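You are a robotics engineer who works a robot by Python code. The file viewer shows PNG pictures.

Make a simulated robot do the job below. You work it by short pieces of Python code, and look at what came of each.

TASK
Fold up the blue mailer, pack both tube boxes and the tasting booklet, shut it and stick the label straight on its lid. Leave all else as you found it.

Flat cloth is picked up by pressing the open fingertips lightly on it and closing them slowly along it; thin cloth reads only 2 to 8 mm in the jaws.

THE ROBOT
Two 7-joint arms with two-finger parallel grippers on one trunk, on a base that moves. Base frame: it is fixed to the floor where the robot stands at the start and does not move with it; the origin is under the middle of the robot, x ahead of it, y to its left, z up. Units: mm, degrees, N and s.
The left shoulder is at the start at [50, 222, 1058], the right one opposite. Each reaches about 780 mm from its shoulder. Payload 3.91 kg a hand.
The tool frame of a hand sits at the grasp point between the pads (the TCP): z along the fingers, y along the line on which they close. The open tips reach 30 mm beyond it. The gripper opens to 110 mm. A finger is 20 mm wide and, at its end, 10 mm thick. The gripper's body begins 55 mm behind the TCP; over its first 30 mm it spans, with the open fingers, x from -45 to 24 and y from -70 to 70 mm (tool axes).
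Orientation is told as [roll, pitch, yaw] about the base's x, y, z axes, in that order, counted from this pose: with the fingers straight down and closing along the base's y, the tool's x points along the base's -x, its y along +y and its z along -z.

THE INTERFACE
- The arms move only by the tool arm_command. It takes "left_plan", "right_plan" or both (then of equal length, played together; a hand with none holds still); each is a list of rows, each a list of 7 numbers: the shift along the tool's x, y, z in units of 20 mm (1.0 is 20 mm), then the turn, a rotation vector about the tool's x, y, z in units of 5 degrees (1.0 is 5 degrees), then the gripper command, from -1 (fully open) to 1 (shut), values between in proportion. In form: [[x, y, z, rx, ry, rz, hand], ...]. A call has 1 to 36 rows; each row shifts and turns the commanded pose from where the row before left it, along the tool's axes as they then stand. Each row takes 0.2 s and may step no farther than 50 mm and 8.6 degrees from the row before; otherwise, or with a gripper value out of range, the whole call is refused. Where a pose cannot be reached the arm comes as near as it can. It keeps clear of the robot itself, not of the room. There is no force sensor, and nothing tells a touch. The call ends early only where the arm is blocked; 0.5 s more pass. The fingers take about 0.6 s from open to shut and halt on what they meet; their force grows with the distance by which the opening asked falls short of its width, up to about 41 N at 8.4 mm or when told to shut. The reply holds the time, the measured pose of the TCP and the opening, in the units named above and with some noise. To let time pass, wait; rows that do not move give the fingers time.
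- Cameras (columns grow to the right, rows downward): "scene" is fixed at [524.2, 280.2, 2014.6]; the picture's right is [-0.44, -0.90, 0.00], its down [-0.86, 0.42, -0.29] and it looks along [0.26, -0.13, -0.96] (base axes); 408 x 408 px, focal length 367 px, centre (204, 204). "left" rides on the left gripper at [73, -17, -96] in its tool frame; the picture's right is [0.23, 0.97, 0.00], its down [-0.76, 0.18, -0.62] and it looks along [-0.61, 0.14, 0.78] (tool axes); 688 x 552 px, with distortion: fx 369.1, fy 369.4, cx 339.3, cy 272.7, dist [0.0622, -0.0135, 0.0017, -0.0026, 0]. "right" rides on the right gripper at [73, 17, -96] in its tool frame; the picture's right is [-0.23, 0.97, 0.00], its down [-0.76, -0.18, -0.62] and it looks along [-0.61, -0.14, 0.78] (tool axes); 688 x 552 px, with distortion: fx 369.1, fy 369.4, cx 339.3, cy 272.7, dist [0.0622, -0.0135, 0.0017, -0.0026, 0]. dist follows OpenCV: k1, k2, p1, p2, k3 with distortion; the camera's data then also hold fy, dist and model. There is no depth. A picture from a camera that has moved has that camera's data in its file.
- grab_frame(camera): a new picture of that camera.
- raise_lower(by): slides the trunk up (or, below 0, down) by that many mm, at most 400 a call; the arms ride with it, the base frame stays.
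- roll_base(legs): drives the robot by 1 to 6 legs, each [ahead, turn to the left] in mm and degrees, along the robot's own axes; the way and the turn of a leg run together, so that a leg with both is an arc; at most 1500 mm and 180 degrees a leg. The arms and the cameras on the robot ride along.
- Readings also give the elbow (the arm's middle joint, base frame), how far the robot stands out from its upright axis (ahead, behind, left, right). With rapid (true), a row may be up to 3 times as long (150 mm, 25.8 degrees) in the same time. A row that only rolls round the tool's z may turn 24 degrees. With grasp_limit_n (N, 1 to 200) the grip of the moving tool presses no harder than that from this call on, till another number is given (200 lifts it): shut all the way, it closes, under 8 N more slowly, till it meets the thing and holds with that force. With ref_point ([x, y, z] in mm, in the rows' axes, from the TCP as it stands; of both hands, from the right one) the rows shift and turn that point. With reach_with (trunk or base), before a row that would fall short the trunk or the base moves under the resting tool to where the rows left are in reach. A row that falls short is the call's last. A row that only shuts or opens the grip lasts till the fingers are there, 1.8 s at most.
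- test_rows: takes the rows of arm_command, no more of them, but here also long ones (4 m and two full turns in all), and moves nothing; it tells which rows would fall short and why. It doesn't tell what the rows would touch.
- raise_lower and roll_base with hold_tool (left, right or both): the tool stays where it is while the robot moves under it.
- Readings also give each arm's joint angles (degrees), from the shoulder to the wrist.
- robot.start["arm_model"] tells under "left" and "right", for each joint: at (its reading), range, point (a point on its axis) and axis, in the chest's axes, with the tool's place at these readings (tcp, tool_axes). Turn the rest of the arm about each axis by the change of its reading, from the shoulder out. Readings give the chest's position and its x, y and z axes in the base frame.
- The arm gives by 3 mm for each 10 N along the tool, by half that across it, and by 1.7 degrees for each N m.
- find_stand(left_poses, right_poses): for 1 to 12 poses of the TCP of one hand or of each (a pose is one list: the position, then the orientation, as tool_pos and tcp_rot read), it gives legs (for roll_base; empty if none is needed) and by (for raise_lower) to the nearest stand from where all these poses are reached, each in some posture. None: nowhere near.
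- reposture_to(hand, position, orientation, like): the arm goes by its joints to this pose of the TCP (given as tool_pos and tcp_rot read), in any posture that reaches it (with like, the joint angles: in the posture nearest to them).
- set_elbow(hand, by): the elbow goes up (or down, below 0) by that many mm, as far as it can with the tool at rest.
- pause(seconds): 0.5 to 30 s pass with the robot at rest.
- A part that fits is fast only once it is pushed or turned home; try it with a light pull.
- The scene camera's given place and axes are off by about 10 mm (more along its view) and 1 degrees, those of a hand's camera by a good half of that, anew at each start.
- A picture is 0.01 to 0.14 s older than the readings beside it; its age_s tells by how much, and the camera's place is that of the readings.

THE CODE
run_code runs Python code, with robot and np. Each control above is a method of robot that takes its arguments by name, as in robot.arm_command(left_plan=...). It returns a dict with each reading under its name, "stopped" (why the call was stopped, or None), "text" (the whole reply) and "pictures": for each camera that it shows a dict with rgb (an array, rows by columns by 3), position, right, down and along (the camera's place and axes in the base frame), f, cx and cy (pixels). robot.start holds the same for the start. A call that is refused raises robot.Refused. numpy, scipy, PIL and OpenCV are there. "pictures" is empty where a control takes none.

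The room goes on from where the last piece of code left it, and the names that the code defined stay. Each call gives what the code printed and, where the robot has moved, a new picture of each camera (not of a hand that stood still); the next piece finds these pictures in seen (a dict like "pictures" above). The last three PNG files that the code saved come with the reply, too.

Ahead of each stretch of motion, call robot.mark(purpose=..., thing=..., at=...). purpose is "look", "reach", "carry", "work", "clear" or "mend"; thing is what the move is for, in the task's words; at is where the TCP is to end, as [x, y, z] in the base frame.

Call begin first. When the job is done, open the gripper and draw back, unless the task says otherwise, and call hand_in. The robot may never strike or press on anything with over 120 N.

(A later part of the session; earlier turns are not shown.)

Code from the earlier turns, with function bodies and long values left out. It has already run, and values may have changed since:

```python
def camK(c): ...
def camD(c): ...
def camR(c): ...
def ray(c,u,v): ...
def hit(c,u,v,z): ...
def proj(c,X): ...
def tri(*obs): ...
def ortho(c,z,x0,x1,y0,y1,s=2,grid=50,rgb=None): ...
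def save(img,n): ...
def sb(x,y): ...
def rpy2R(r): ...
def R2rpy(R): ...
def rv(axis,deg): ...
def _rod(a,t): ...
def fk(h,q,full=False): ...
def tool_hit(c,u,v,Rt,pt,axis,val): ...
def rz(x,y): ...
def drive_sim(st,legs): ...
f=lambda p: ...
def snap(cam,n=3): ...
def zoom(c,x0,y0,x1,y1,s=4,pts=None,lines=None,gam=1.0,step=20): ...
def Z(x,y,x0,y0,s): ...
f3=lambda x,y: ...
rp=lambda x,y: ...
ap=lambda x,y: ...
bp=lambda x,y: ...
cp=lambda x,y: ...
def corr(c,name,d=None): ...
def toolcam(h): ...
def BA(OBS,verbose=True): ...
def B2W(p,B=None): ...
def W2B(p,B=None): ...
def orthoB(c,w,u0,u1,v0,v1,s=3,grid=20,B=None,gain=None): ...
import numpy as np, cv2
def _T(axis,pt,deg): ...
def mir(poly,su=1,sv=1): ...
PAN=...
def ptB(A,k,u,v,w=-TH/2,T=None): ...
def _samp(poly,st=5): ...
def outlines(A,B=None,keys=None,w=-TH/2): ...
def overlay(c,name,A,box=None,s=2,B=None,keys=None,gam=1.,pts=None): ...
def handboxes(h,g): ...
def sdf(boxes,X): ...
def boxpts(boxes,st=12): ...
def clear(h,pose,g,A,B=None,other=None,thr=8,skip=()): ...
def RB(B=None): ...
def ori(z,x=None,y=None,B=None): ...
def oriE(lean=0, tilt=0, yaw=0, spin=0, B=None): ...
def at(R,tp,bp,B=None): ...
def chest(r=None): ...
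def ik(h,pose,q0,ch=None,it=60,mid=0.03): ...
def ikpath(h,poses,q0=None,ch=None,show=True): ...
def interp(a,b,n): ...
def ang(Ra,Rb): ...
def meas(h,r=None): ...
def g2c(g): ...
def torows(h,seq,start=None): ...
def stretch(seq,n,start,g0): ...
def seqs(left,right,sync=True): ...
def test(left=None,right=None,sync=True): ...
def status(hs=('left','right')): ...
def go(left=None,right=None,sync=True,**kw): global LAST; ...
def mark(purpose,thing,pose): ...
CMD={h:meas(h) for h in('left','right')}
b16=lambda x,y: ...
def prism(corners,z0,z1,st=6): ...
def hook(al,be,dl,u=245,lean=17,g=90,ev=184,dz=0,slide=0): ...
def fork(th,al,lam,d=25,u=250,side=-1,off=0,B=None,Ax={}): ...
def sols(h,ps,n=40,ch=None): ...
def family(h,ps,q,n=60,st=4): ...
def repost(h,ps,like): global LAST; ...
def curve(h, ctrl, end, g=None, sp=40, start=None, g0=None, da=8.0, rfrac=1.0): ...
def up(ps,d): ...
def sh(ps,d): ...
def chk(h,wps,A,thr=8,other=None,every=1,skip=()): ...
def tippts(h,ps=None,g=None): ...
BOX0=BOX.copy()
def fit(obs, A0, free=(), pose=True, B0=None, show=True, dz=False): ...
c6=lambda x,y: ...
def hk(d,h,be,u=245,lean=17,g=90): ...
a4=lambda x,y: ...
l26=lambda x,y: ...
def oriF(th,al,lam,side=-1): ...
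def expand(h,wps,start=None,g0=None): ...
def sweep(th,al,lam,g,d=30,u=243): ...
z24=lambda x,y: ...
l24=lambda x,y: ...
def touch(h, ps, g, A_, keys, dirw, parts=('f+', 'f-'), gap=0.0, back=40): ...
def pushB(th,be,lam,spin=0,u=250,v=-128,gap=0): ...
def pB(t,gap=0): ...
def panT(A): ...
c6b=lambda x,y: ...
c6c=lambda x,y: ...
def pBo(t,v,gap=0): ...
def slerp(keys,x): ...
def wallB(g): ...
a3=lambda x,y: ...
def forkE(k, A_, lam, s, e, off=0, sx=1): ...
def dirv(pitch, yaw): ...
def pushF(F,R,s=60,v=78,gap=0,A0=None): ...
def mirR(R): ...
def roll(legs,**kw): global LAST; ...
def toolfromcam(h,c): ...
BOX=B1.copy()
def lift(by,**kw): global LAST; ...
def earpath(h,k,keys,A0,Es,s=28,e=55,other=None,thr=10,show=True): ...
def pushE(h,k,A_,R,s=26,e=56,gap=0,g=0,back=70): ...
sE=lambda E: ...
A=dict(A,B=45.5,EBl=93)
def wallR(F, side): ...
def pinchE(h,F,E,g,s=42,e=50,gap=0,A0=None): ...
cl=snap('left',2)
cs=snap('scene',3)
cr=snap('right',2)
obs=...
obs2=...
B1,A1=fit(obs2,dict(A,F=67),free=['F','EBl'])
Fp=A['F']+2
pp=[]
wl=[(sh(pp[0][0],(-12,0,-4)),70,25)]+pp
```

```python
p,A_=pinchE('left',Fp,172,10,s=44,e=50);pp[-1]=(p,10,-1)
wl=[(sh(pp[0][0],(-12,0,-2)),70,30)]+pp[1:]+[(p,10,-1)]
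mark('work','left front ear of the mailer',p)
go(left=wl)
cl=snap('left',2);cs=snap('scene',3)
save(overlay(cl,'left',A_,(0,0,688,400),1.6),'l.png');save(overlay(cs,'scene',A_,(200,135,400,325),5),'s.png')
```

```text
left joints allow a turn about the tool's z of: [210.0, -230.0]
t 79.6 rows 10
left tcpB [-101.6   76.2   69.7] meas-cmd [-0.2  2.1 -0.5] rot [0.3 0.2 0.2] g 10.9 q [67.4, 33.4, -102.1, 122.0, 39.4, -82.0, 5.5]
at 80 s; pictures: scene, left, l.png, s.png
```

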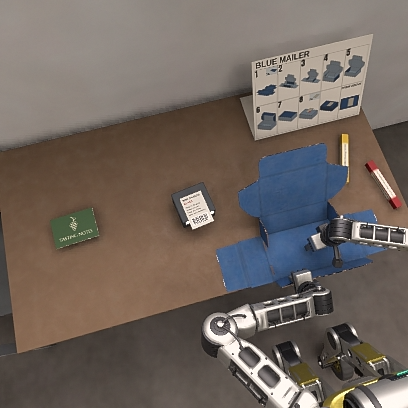

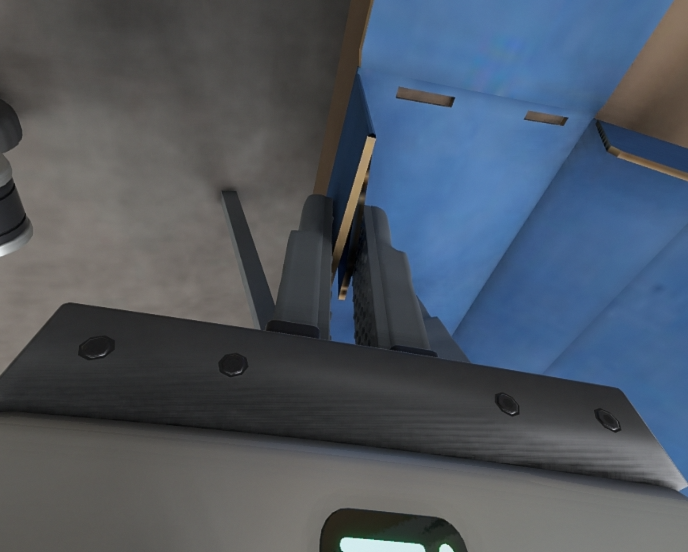

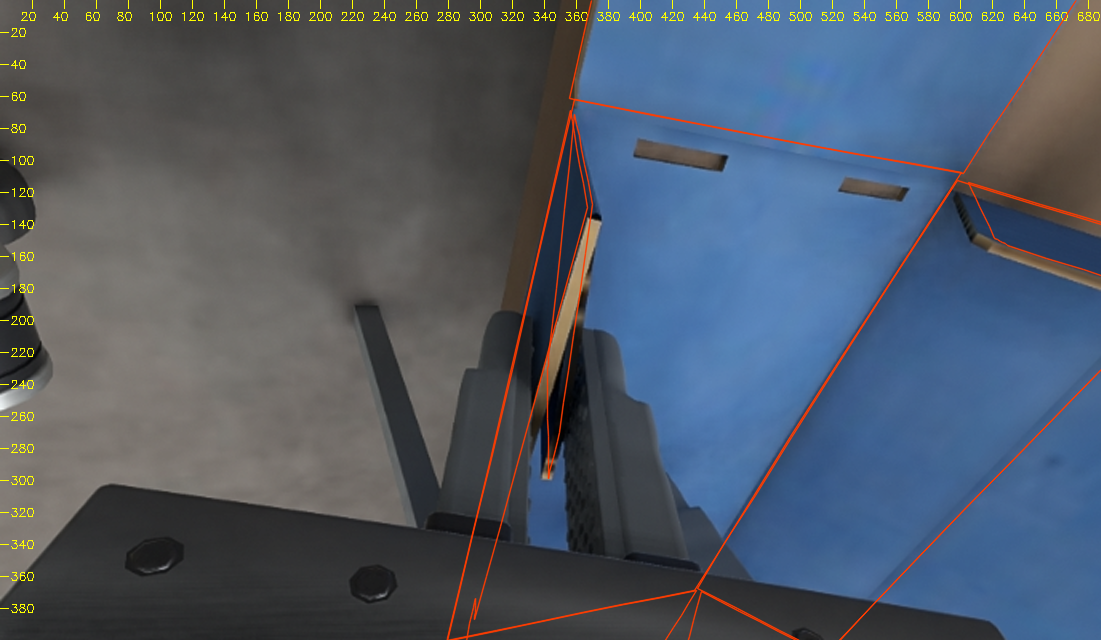

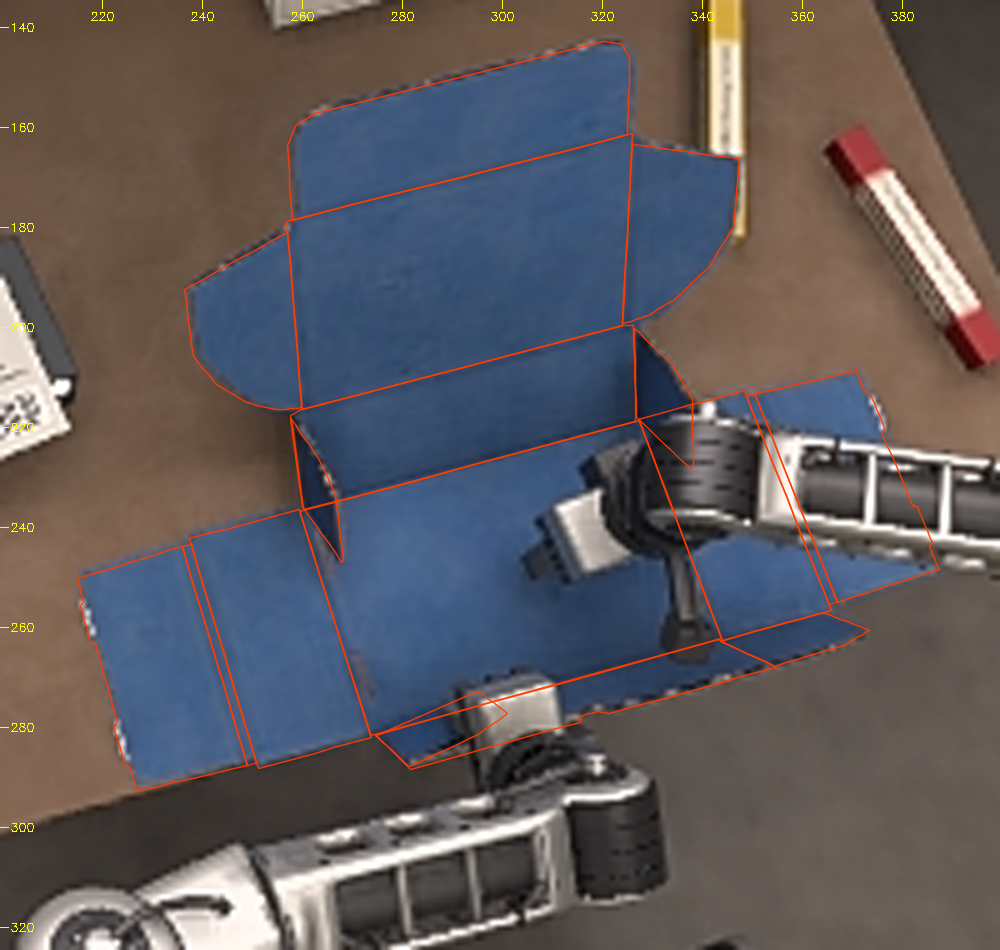

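```python
obs=[('left',cl,'base',-58.3,121.3,(399.5,86.5)),('left',cl,'base',-25.4,121.3,(454.5,97.5)),('left',cl,'base',-58.3,116.7,(396,97.5)),('left',cl,'base',-25.4,116.7,(452,107)),('left',cl,'base',25.4,121.3,(527,111)),('left',cl,'base',58.3,121.3,(568,117.5)),('left',cl,'base',58.3,116.7,(564,125.5)),('left',cl,'base',25.4,116.7,(524,119.5)),
('scene',cs,'Il',73.6,287,(215,249)),('scene',cs,'Il',-73.6,287,(226.3,291)),('scene',cs,'Ir',73.6,-287,(371.5,209.5))]
B1,A1=fit(obs,A)
A['EBl']=93;A['EFl']=90;A['F']=68
P0=CMD['left'];nF=RB()@panT({'F':Fp})['F'][:3,2];sF=-P0[1][:,2]
D=-RB()[:,0]*22
def mv(ps,d): return (ps[0]+d,ps[1])
def holdL(ub,wb,uf,wf,v=121,h='left'):
    # fingertips' outer edges at (ub,wb) and (uf,wf); returns pose and opening
    d=np.array([ub-uf,0,wb-wf]);L=np.linalg.norm(d);d/=L;sd=1 if h=='left' else -1
    return at(ori([d[2],0,-d[0]],x=[0,sd,0]),(0,0,30),[(ub+uf)/2,v,(wb+wf)/2]),L-18
BOXs=BOX.copy();BOX[:3]+=D
PH,gH=holdL(82,94.5,-44,85.5);print(W2B(PH[0]),gH)
PHv=up(PH,14)
o3=mv(P0,D+nF*(84-7.5)/2-nF*3)
wl=[(P0,7.5,-2),(P0,7.5,-1),(mv(P0,D),7.5,-3),(mv(P0,D+nF*(40-7.5)/2),40,-2),(o3,84,-2)]
wl+=curve('left',[o3[0]+sF*55,o3[0]+sF*75+RB()@[20,10,0]],PHv,gH,sp=28,start=o3,g0=84)
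pr0=sh(pinchE('right',68,0,70,s=44)[0],(-14,0,0))
r1=up(CMD['right'],45)
wr=[(CMD['right'],70,-1),(r1,70,-2)]+curve('right',[B2W([20,-65,150]),B2W([-150,-150,200]),B2W([-185,-172,110])],pr0,70,sp=34,start=r1,rfrac=.85)
print(len(expand('left',wl)),len(expand('right',wr)))
for i,(ps,g) in enumerate(expand('left',wl)):
    if i>=9: print('L',i,W2B(ps[0]).round(),clear('left',ps,g,A,thr=10))
for i,(ps,g) in enumerate(expand('right',wr)):
    if i>=3: print('R',i,W2B(ps[0]).round(),clear('right',ps,g,A,thr=15))
BOX[:]=BOXs
test(left=wl,right=wr,sync=False)
```

```text
box [ 574.31 -111.65  782.    -10.85] shift in box frame [-1.  -2.9  0. ] {'B': 45.5, 'lid': 8.0, 'Dr': 9.8, 'EBr': 88.2, 'EBl': 93.0, 'F': 66.8} res [1.2 1.  1.2 0.6 2.3 1.9 0.9 0.5 1.7 1.7 1.9]
[ 16.8625885  121.         119.92376099] 108.3210196285638
16 16
L 9 [-69.  74.  83.] {'f-:F': -0.5}
L 10 [-76.  75. 107.] {'f-:F': 0.6}
L 11 [-72.  81. 131.] {}
L 12 [-52.  92. 140.] {}
L 13 [-29. 102. 141.] {}
L 14 [ -6. 112. 138.] {}
L 15 [ 17. 121. 134.] {}
R 3 [ 16. -62.  91.] {}
R 4 [  3. -70. 110.] {}
R 5 [-15. -80. 125.] {}
R 6 [-34. -90. 136.] {}
R 7 [ -55. -102.  144.] {}
R 8 [ -77. -114.  148.] {}
R 9 [ -99. -125.  148.] {}
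R 10 [-120. -137.  144.] {}
R 11 [-140. -149.  134.] {}
R 12 [-157. -159.  119.] {}
R 13 [-168. -166.   98.] {}
R 14 [-171. -171.   74.] {'f-:EFr': 12.1}
R 15 [-168. -173.   49.] {'f-:EFr': 13.2}
16 rows: right hand would fall short: row 13, 14 (row 13: joint 4 at its end (1 is at the shoulder); short by 16.0 mm and 5.0 degrees; another posture of the arm reaches the last pose; with reach_with the robot looks for a place from which the rows are in reach)
at 80 s; pictures: scene
```

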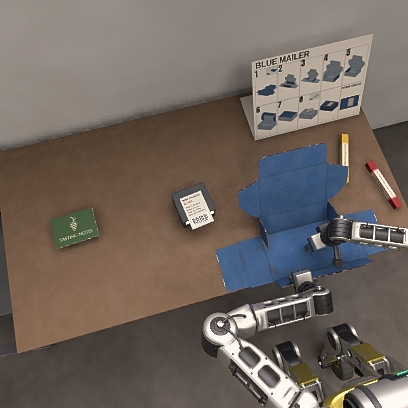

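```python
BOX[:3]+=D
pr0=sh(pinchE('right',68,0,70,s=44)[0],(-10,0,0))
for ctrl in ([[20,-65,150],[-50,-190,175],[-170,-250,90]],[[20,-65,150],[-70,-150,170],[-165,-185,135]]):
    wr=[(CMD['right'],70,-1),(r1,70,-2)]+curve('right',[B2W(c) for c in ctrl],pr0,70,sp=34,start=r1,rfrac=1)
    for i,(ps,g) in enumerate(expand('right',wr)):
        if i>=3: print('R',i,W2B(ps[0]).round(),clear('right',ps,g,A,thr=15))
    test(right=wr)
    ikpath('right',[w[0] for w in wr[-7:]])
BOX[:]=BOXs
```

```text
R 3 [ 17. -66.  95.] {}
R 4 [  6. -84. 116.] {}
R 5 [ -10. -106.  129.] {}
R 6 [ -29. -128.  135.] {}
R 7 [ -50. -150.  136.] {}
R 8 [ -72. -170.  131.] {}
R 9 [ -95. -187.  122.] {}
R 10 [-119. -199.  108.] {}
R 11 [-142. -204.   90.] {}
R 12 [-159. -196.   67.] {'f-:EFr': 3.4}
R 13 [-164. -173.   49.] {'f-:EFr': 9.3}
14 rows: every row is in reach
0 [ 76.  41. -92. 120.  65. -88.  38.] 0.0 elbow [-147. -416.  351.]
1 [ 78.  46. -97. 127.  61. -85.  34.] 0.0 elbow [-162. -437.  360.]
2 [  77.   51. -101.  133.   55.  -84.   29.] 0.0 elbow [-180. -455.  359.]
3 [  72.   55. -103.  138.   46.  -83.   24.] 0.0 elbow [-200. -469.  348.]
4 [  65.   58. -104.  142.   36.  -83.   18.] 0.0 elbow [-218. -477.  331.]
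5 [  57.   56. -104.  142.   25.  -84.   13.] 0.0 elbow [-226. -473.  306.]
6 [  51.   51. -103.  139.   19.  -85.    8.] 0.0 elbow [-222. -456.  278.]
R 3 [ 17. -63.  94.] {}
R 4 [  4. -76. 116.] {}
R 5 [-14. -91. 131.] {}
R 6 [ -35. -108.  139.] {}
R 7 [ -58. -124.  143.] {}
R 8 [ -82. -140.  141.] {}
R 9 [-106. -153.  134.] {}
R 10 [-128. -165.  121.] {}
R 11 [-147. -172.  102.] {}
R 12 [-160. -175.   77.] {'f-:EFr': 0.4}
R 13 [-164. -173.   49.] {'f-:EFr': 9.3}
14 rows: every row is in reach
0 [ 77.  36. -92. 120.  66. -90.  43.] 0.0 elbow [-133. -395.  351.]
1 [ 81.  40. -99. 127.  63. -87.  40.] 0.0 elbow [-140. -411.  367.]
2 [  81.   43. -103.  134.   58.  -86.   37.] 0.0 elbow [-149. -424.  369.]
3 [  79.   46. -107.  139.   50.  -86.   33.] 0.0 elbow [-161. -436.  359.]
4 [  73.   48. -109.  142.   40.  -87.   28.] 0.0 elbow [-176. -445.  339.]
5 [  64.   50. -109.  142.   29.  -86.   20.] 0.0 elbow [-193. -451.  313.]
6 [  56.   50. -108.  139.   20.  -84.   11.] 0.0 elbow [-211. -453.  288.]
at 80 s; pictures: scene
```

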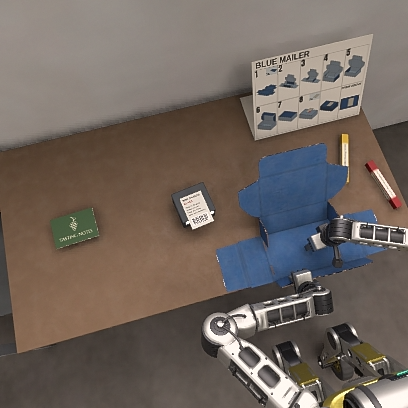

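```python
BOX[:3]+=D
prw=(B2W([-148,-228,66]),wallR(80,-1))
wr=[(CMD['right'],70,-1),(r1,70,-2)]+curve('right',[B2W(c) for c in [[20,-65,150],[-60,-190,160]]],prw,70,sp=28,start=r1,rfrac=1)
for i,(ps,g) in enumerate(expand('right',wr)):
    if i>=3: print('R',i,W2B(ps[0]).round(),clear('right',ps,g,A,thr=15))
test(left=wl,right=wr,sync=False)
mark('work','mailer: pull it to overhang the table edge, then over both left ears',PHv)
go(left=wl,right=wr,sync=False)
cl=snap('left',2);cs=snap('scene',3);cr=snap('right',2)
save(overlay(cl,'left',A,(0,0,688,400),1.6),'l.png');save(overlay(cs,'scene',A,(200,135,400,325),5),'s.png');save(overlay(cr,'right',A,(0,0,688,400),1.6),'r.png')
```

```text
R 3 [ 18. -64.  92.] {}
R 4 [  9. -79. 113.] {}
R 5 [ -5. -98. 125.] {}
R 6 [ -21. -119.  132.] {}
R 7 [ -38. -139.  133.] {}
R 8 [ -56. -159.  130.] {}
R 9 [ -74. -177.  123.] {}
R 10 [ -93. -193.  113.] {'f+:EFr': 14.1}
R 11 [-112. -207.   99.] {}
R 12 [-130. -219.   84.] {}
R 13 [-148. -228.   66.] {}
16 rows: every row is in reach
left joints allow a turn about the tool's z of: [140.0, -200.0]
right joints allow a turn about the tool's z of: [190.0, -180.0]
t 84.1 rows 16
left tcpB [ 17.2 121.8 133.7] meas-cmd [ 0.4  0.8 -0.2] rot [ 0.   0.2 -0. ] g 108.2 q [77.2, 35.8, -89.7, 99.0, 75.1, -82.7, -27.2]
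right tcpB [-148.1 -230.2   67.3] meas-cmd [-0.1 -2.2  1.3] rot [ 0.   0.1 -0. ] g 70.0 q [63.7, 64.5, -102.8, 136.7, 44.3, -73.1, -7.3]
at 84 s; pictures: scene, right, left, l.png, s.png, r.png
```

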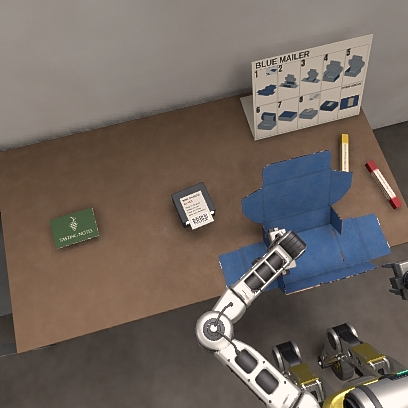

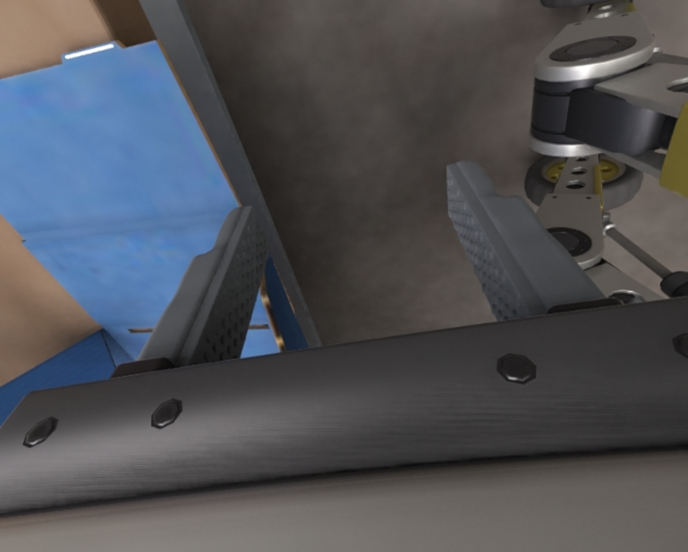

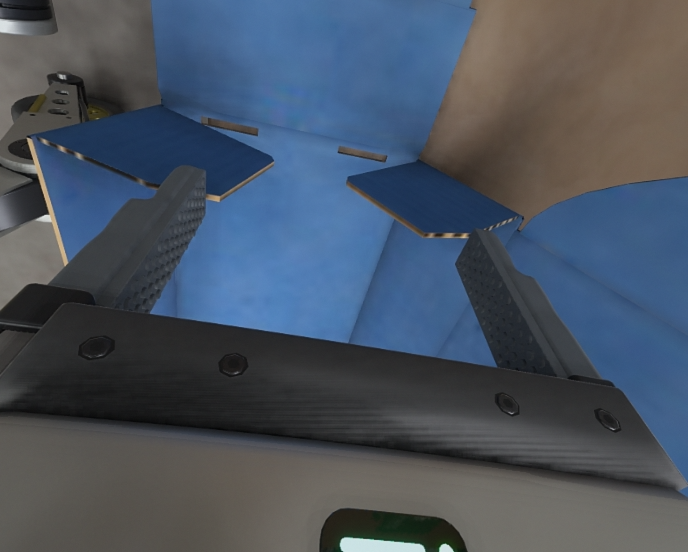

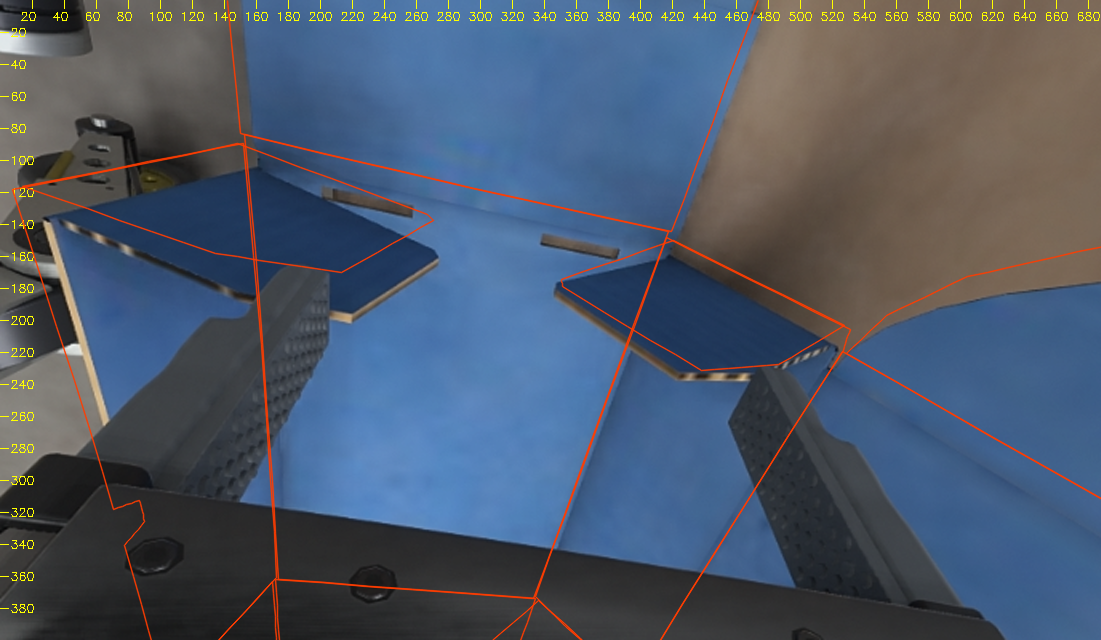

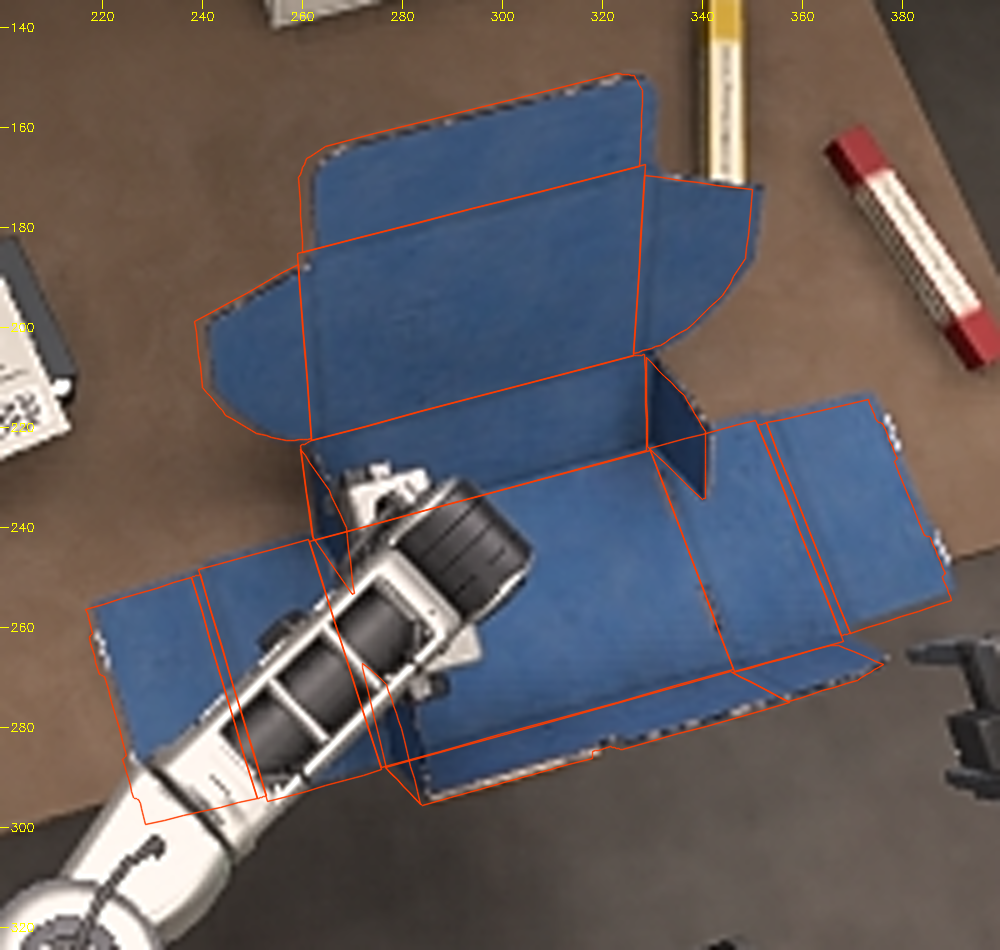

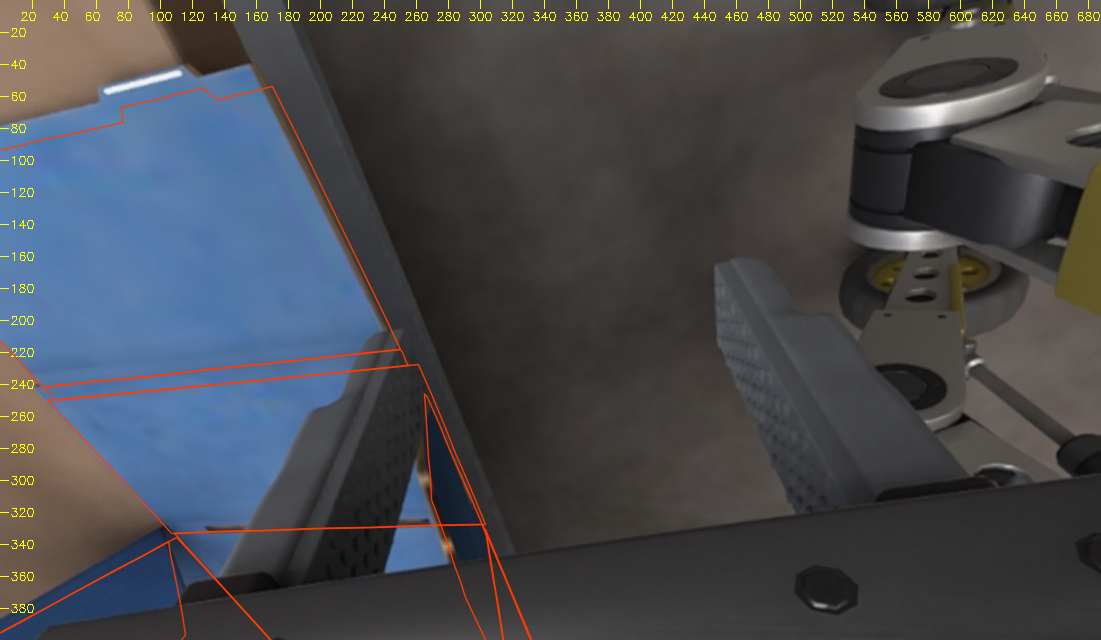

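```python
save(zoom(cl,10,70,300,240,4,gam=.7),'l1.png');save(zoom(cl,320,110,560,260,4.5,gam=.7),'l2.png');save(zoom(cr,0,20,300,360,3,gam=.8),'r.png')
```

```text
at 84 s; pictures: l1.png, l2.png, r.png
```

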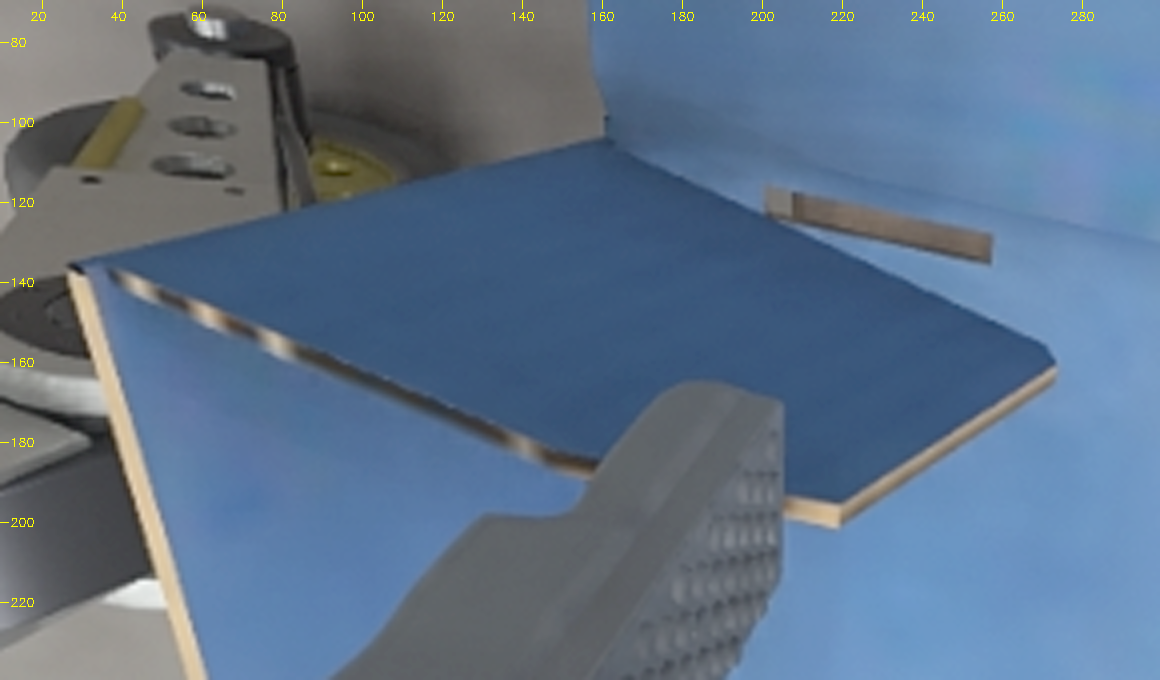

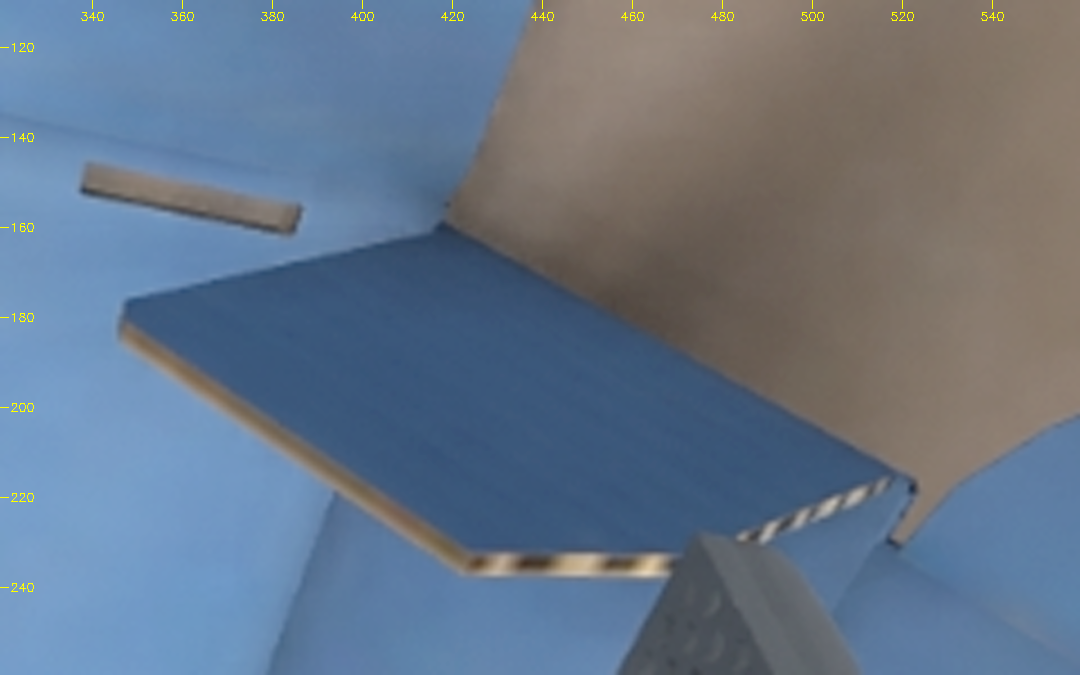

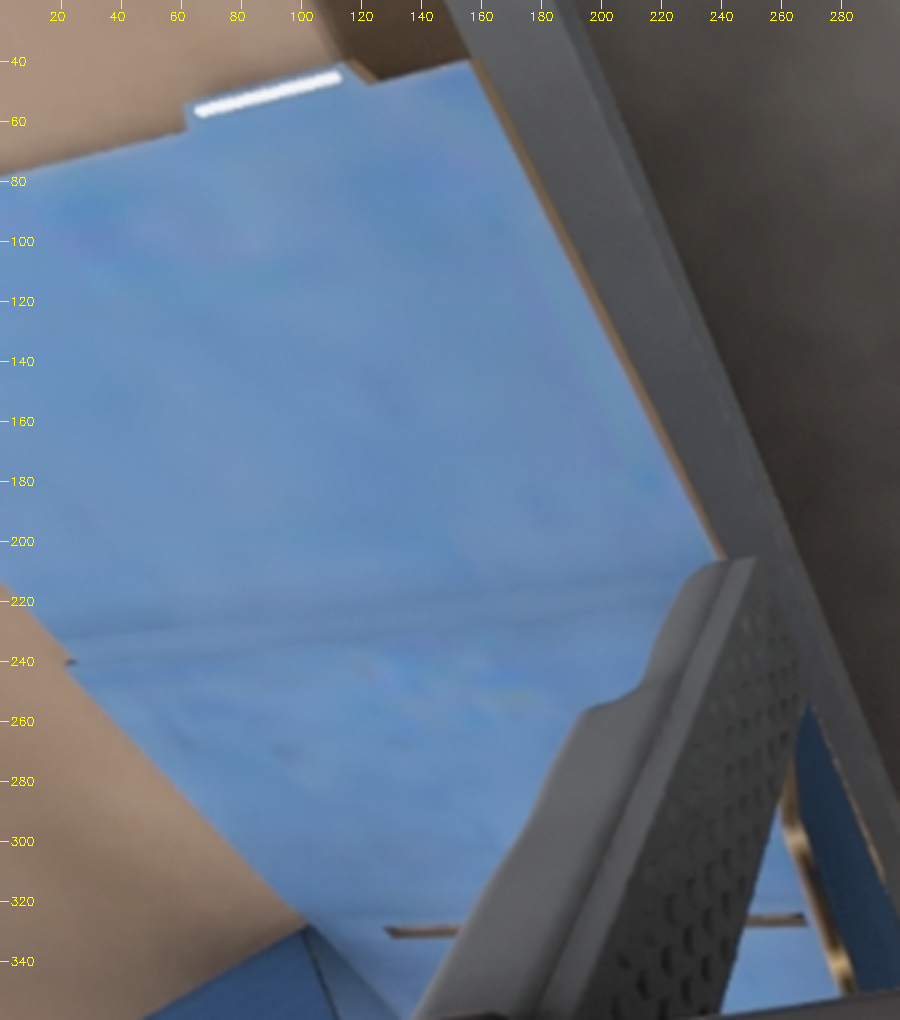

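```python
obsL=[('left',cl,'base',-58.3,121.3,(201,116)),('left',cl,'base',-25.4,121.3,(257.5,128)),('left',cl,'base',-25.4,116.7,(257,135.5)),('left',cl,'base',25.4,121.3,(339,145.5)),('left',cl,'base',25.4,116.7,(337,152)),('left',cl,'base',58.3,121.3,(386.5,155)),('left',cl,'base',58.3,116.7,(384.5,162)),
('left',cl,'EFl',-139.3,197.3,(219.5,196),-2),('left',cl,'EFl',-139.3,197.3,(219.5,201.5)),('left',cl,'EFl',-86,197.3,(273.5,160),-2),('left',cl,'F',-157.7,122.6,(26,136.5),-2),('left',cl,'F',-157.7,122.6,(31,138.5)),
('left',cl,'EBl',139.3,197.3,(424,232.5),-2),('left',cl,'EBl',139.3,197.3,(422.5,237.5)),('left',cl,'EBl',86,197.3,(346,181),-2),('left',cl,'B',157.7,122.6,(523,216),-2)]
obsR=[('right',cr,'Ir',-73.6,-287,(156,39.5)),('right',cr,'Ir',-57,-287,(123,48)),('right',cr,'Ir',-27,-287,(62,63.5)),('right',cr,'Or',80.4,-204.7,(21,241)),('right',cr,'base',58.3,-121.3,(128,328.5)),('right',cr,'base',-58.3,-121.3,(266,324))]
obsS=[('scene',cs,'Il',73.6,287,(217.7,254.5)),('scene',cs,'Ir',-73.6,-287,(390.5,254)),('scene',cs,'Ir',73.6,-287,(375,213.3))]
BL,AL=fit(obsL,A,free=['F','B','EFl','EBl'])
BR,AR=fit(obsR,A)
B1,A1=fit(obsL+obsR+obsS,A,free=['F','B','EFl','EBl'])
for k,s_ in(('EFl',-1),('EBl',1)):
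    print(k,[W2B(B2W(ptB(AL,k,s_*u,v,-1),BL)).round(1) for u,v in((139.3,197.3),(152.3,171.9))])
print(W2B(tippts('left')).round(1))
```

```text
box [ 557.02 -112.51  782.     -9.91] shift in box frame [ 4.1 -6.7  0. ] {'B': 50.8, 'lid': 8.0, 'Dr': 9.8, 'EBr': 88.2, 'EBl': 91.3, 'F': 67.9, 'EFl': 94.7} res [1.2 0.1 0.2 0.3 0.2 1.2 1.1 1.5 1.  1.2 4.  4.5 1.  0.4 0.6 3.8]
box [ 555.41 -110.93  782.    -10.14] shift in box frame [ 2.2 -5.5  0. ] {'B': 45.5, 'lid': 8.0, 'Dr': 9.8, 'EBr': 88.2, 'EBl': 93.0, 'F': 68.0, 'EFl': 90.0} res [1.3 1.1 0.9 3.1 3.3 3.8]
box [ 556.06 -111.9   782.    -10.35] shift in box frame [ 3.  -6.3  0. ] {'B': 50.7, 'lid': 8.0, 'Dr': 9.8, 'EBr': 88.2, 'EBl': 91.3, 'F': 68.6, 'EFl': 95.4} res [2.3 1.2 1.1 0.7 0.2 1.  0.8 3.4 2.9 1.5 3.4 3.8 1.2 0.3 0.9 3.5 2.3 2.1
 3.1 3.9 2.6 3.2 1.1 1.9 0.4]
EFl [array([-28.8, 110.1,  83.4]), array([-57.2, 112.2,  85.9])]
EBl [array([ 63. , 114.8,  93.4]), array([ 90.9, 115.5,  87.5])]
[[ 73.2 131.2 107.6]
 [-34.7 131.3 100.3]
 [ 73.2 112.4 107.6]
 [-34.7 112.5 100.3]]
at 84 s; pictures: none, as the robot has not moved
```

```python
BOX[:]=B1;A.update({k:float(v) for k,v in A1.items()})
def earhold(Bw,Fw,tb=.38,tf=.45,side=1,Bx=None,A0=None,v=None):
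    A_=dict(A0 or A,B=Bw,F=Fw);sd='l' if side>0 else 'r';P=[];Dv=[]
    for k,s_,t in(('EB'+sd,1,tb),('EF'+sd,-1,tf)):
        a,b=[W2B(B2W(ptB(A_,k,s_*u,side*vv,-1),BOX if Bx is None else Bx)) for u,vv in((139.3,197.3),(152.3,171.9))]
        P.append(a+t*(b-a));Dv.append((b-a))
    d=P[0]-P[1];sl=np.arctan2(d[2],d[0])
    for p,dv in zip(P,Dv): p[2]+=4.5*abs(np.tan(np.arctan(dv[2]/dv[0])-sl))
    d=P[0]-P[1];d[1]=0;L=np.linalg.norm(d);d/=L;c=(P[0]+P[1])/2
    if v is not None: c[1]=v
    return at(ori([d[2],0,-d[0]],x=[0,side,0]),(0,0,30),c),L-9,A_
for Bw,Fw in[(50.8,67.9),(60,73),(70,78),(77,82),(88,89)]:
    p,g,A_=earhold(Bw,Fw,Bx=BL,A0=AL);print(Bw,Fw,W2B(p[0]).round(1),round(g,1),(RB().T@p[1][:,2]).round(2),clear('left',p,g,A_,thr=15))
p,g,A_=earhold(50.8,67.9,Bx=BL,A0=AL)
mark('reach','both left ears of the mailer',p)
go(left=[(up(p,4),g,-1),(up(p,-5),g,-2)])
cl=snap('left',2)
save(zoom(cl,0,60,688,330,1.9,gam=.7),'l.png')
```

```text
50.8 67.9 [ 10.5 119.5 118.7] 106.4 [ 0.06  0.   -1.  ] {'f+:EBl': -0.6, 'f-:EFl': -0.8}
60 73 [  6.6 119.4 115.7] 84.5 [ 0.07 -0.   -1.  ] {'f+:EBl': -0.8, 'f-:EFl': -0.5}
70 78 [  2.9 119.4 111. ] 62.3 [ 0.06  0.   -1.  ] {'f+:EBl': -0.9, 'f-:EFl': -0.3}
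77 82 [  0.9 119.4 107.1] 47.1 [ 0.05  0.   -1.  ] {'f+:EBl': -1.0, 'f-:EFl': -0.3}
88 89 [ -0.3 119.4  99. ] 24.3 [ 0.  0. -1.] {'f+:EBl': -0.9, 'f-:EFl': -0.6, 'body:lid': 6.6, 'body:T': 9.9, 'body:Dl': 6.6, 'wrist:T': 13.4}
left joints allow a turn about the tool's z of: [140.0, -220.0]
t 85.0 rows 3
left tcpB [ 12.8 119.1 117.9] meas-cmd [ 2.3 -0.3  4.2] rot [-0.   0.1  0.3] g 107.8 q [75.5, 33.9, -90.4, 97.4, 73.8, -81.7, -26.6]
at 85 s; pictures: scene, left, l.png
```

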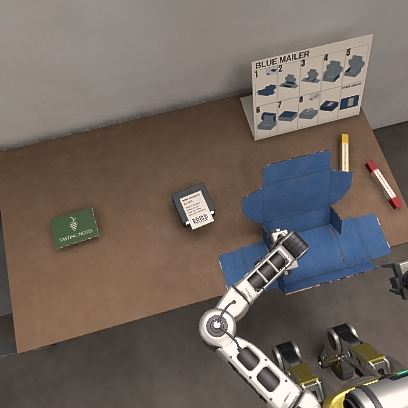

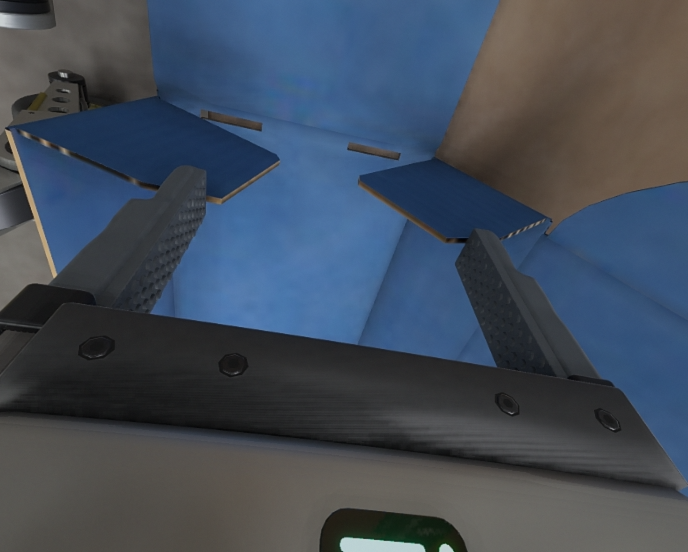

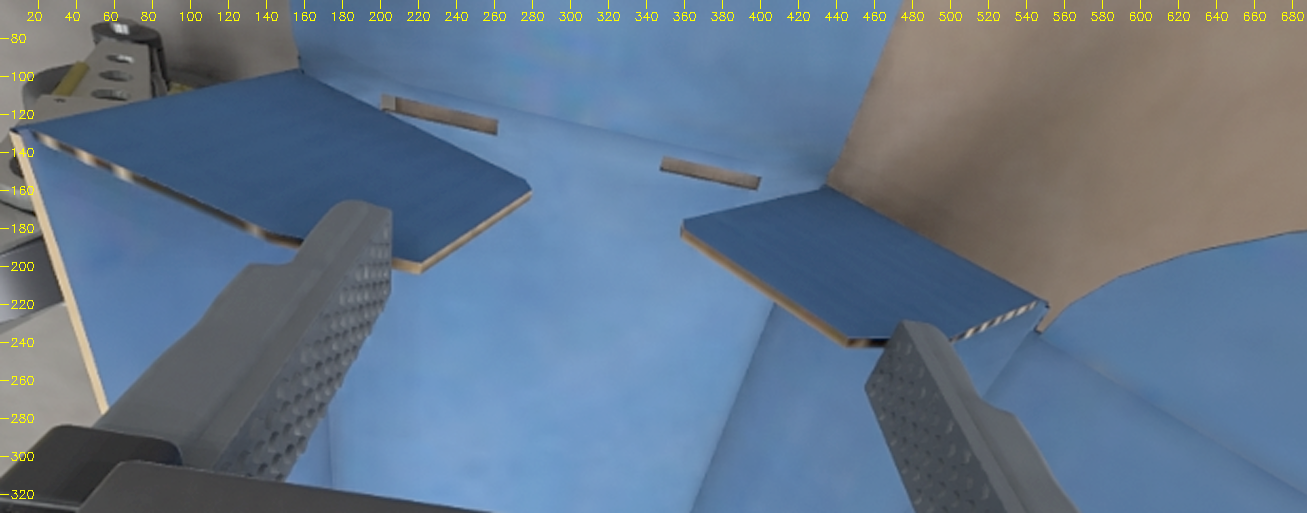

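```python
wl=[]
for t in np.linspace(0,1,7)[1:]:
    p,g,A_=earhold(50.8+t*(77-50.8),67.9+t*(82-67.9),Bx=BL,A0=AL);wl.append((up(p,-6),g,-1))
mark('work','front and back walls of the mailer, drawn upright by their left ears',p)
go(left=wl)
cl=snap('left',2);cs=snap('scene',3);cr=snap('right',2)
A.update(B=77,F=82)
save(overlay(cl,'left',A,(0,0,688,400),1.6,B=BL),'l.png');save(overlay(cs,'scene',A,(200,135,400,325),5),'s.png');save(overlay(cr,'right',A,(0,0,688,400),1.6),'r.png')
```

```text
left joints allow a turn about the tool's z of: [150.0, -220.0]
t 86.7 rows 6
left tcpB [  3.7 118.5 106.5] meas-cmd [ 2.8 -0.9  5.4] rot [ 0.  -0.7  0.1] g 45.7 q [75.1, 34.4, -92.1, 98.9, 72.9, -80.0, -25.2]
at 87 s; pictures: scene, left, l.png, s.png, r.png
```

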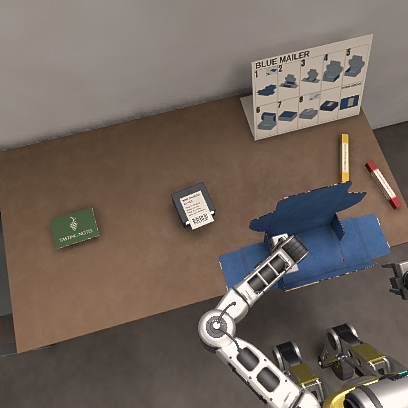

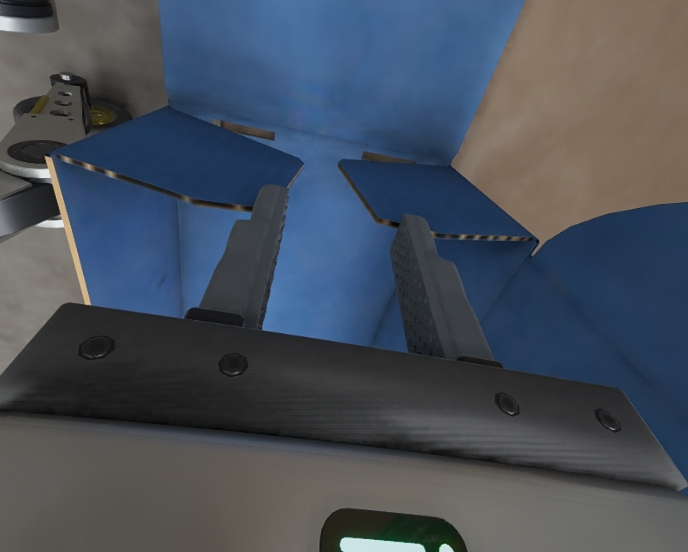

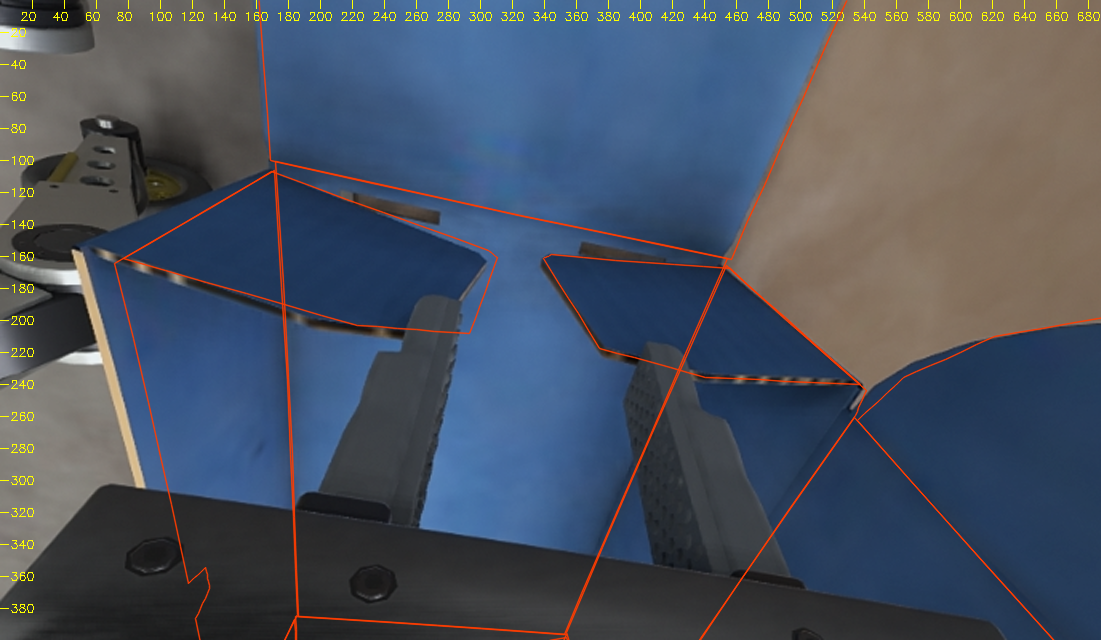

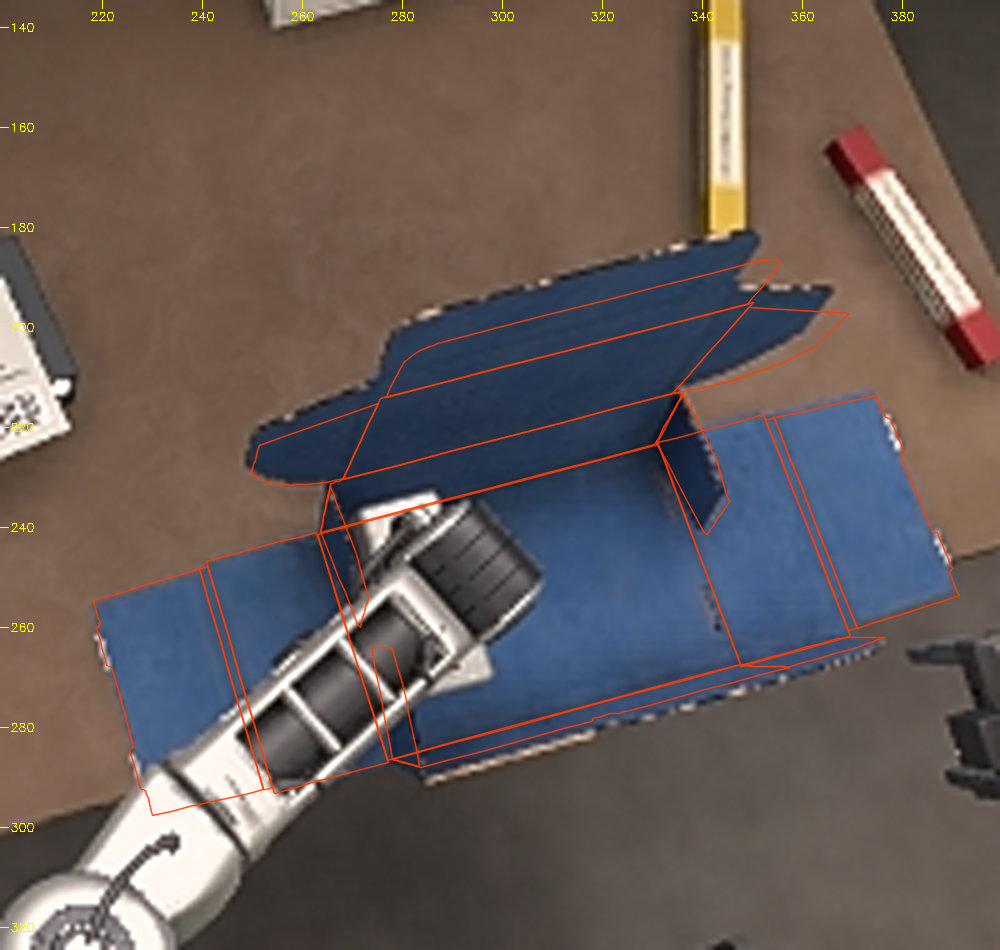

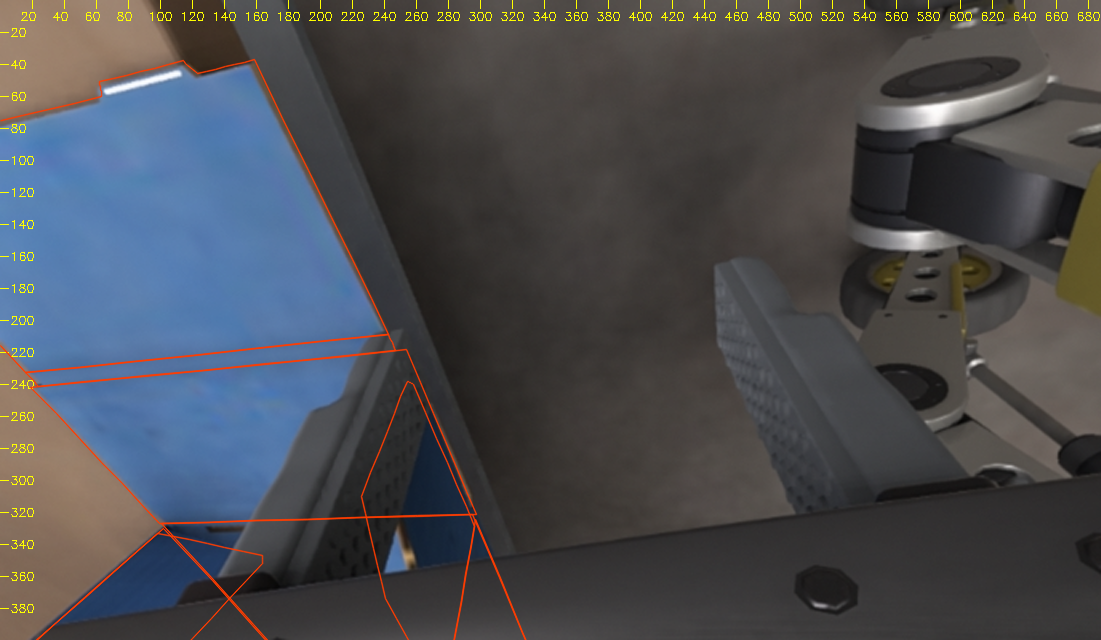

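```python
save(zoom(cl,30,90,330,250,4,gam=.6),'l1.png');save(zoom(cl,320,130,560,280,4.5,gam=.6),'l2.png')
```

```text
at 87 s; pictures: l1.png, l2.png
```

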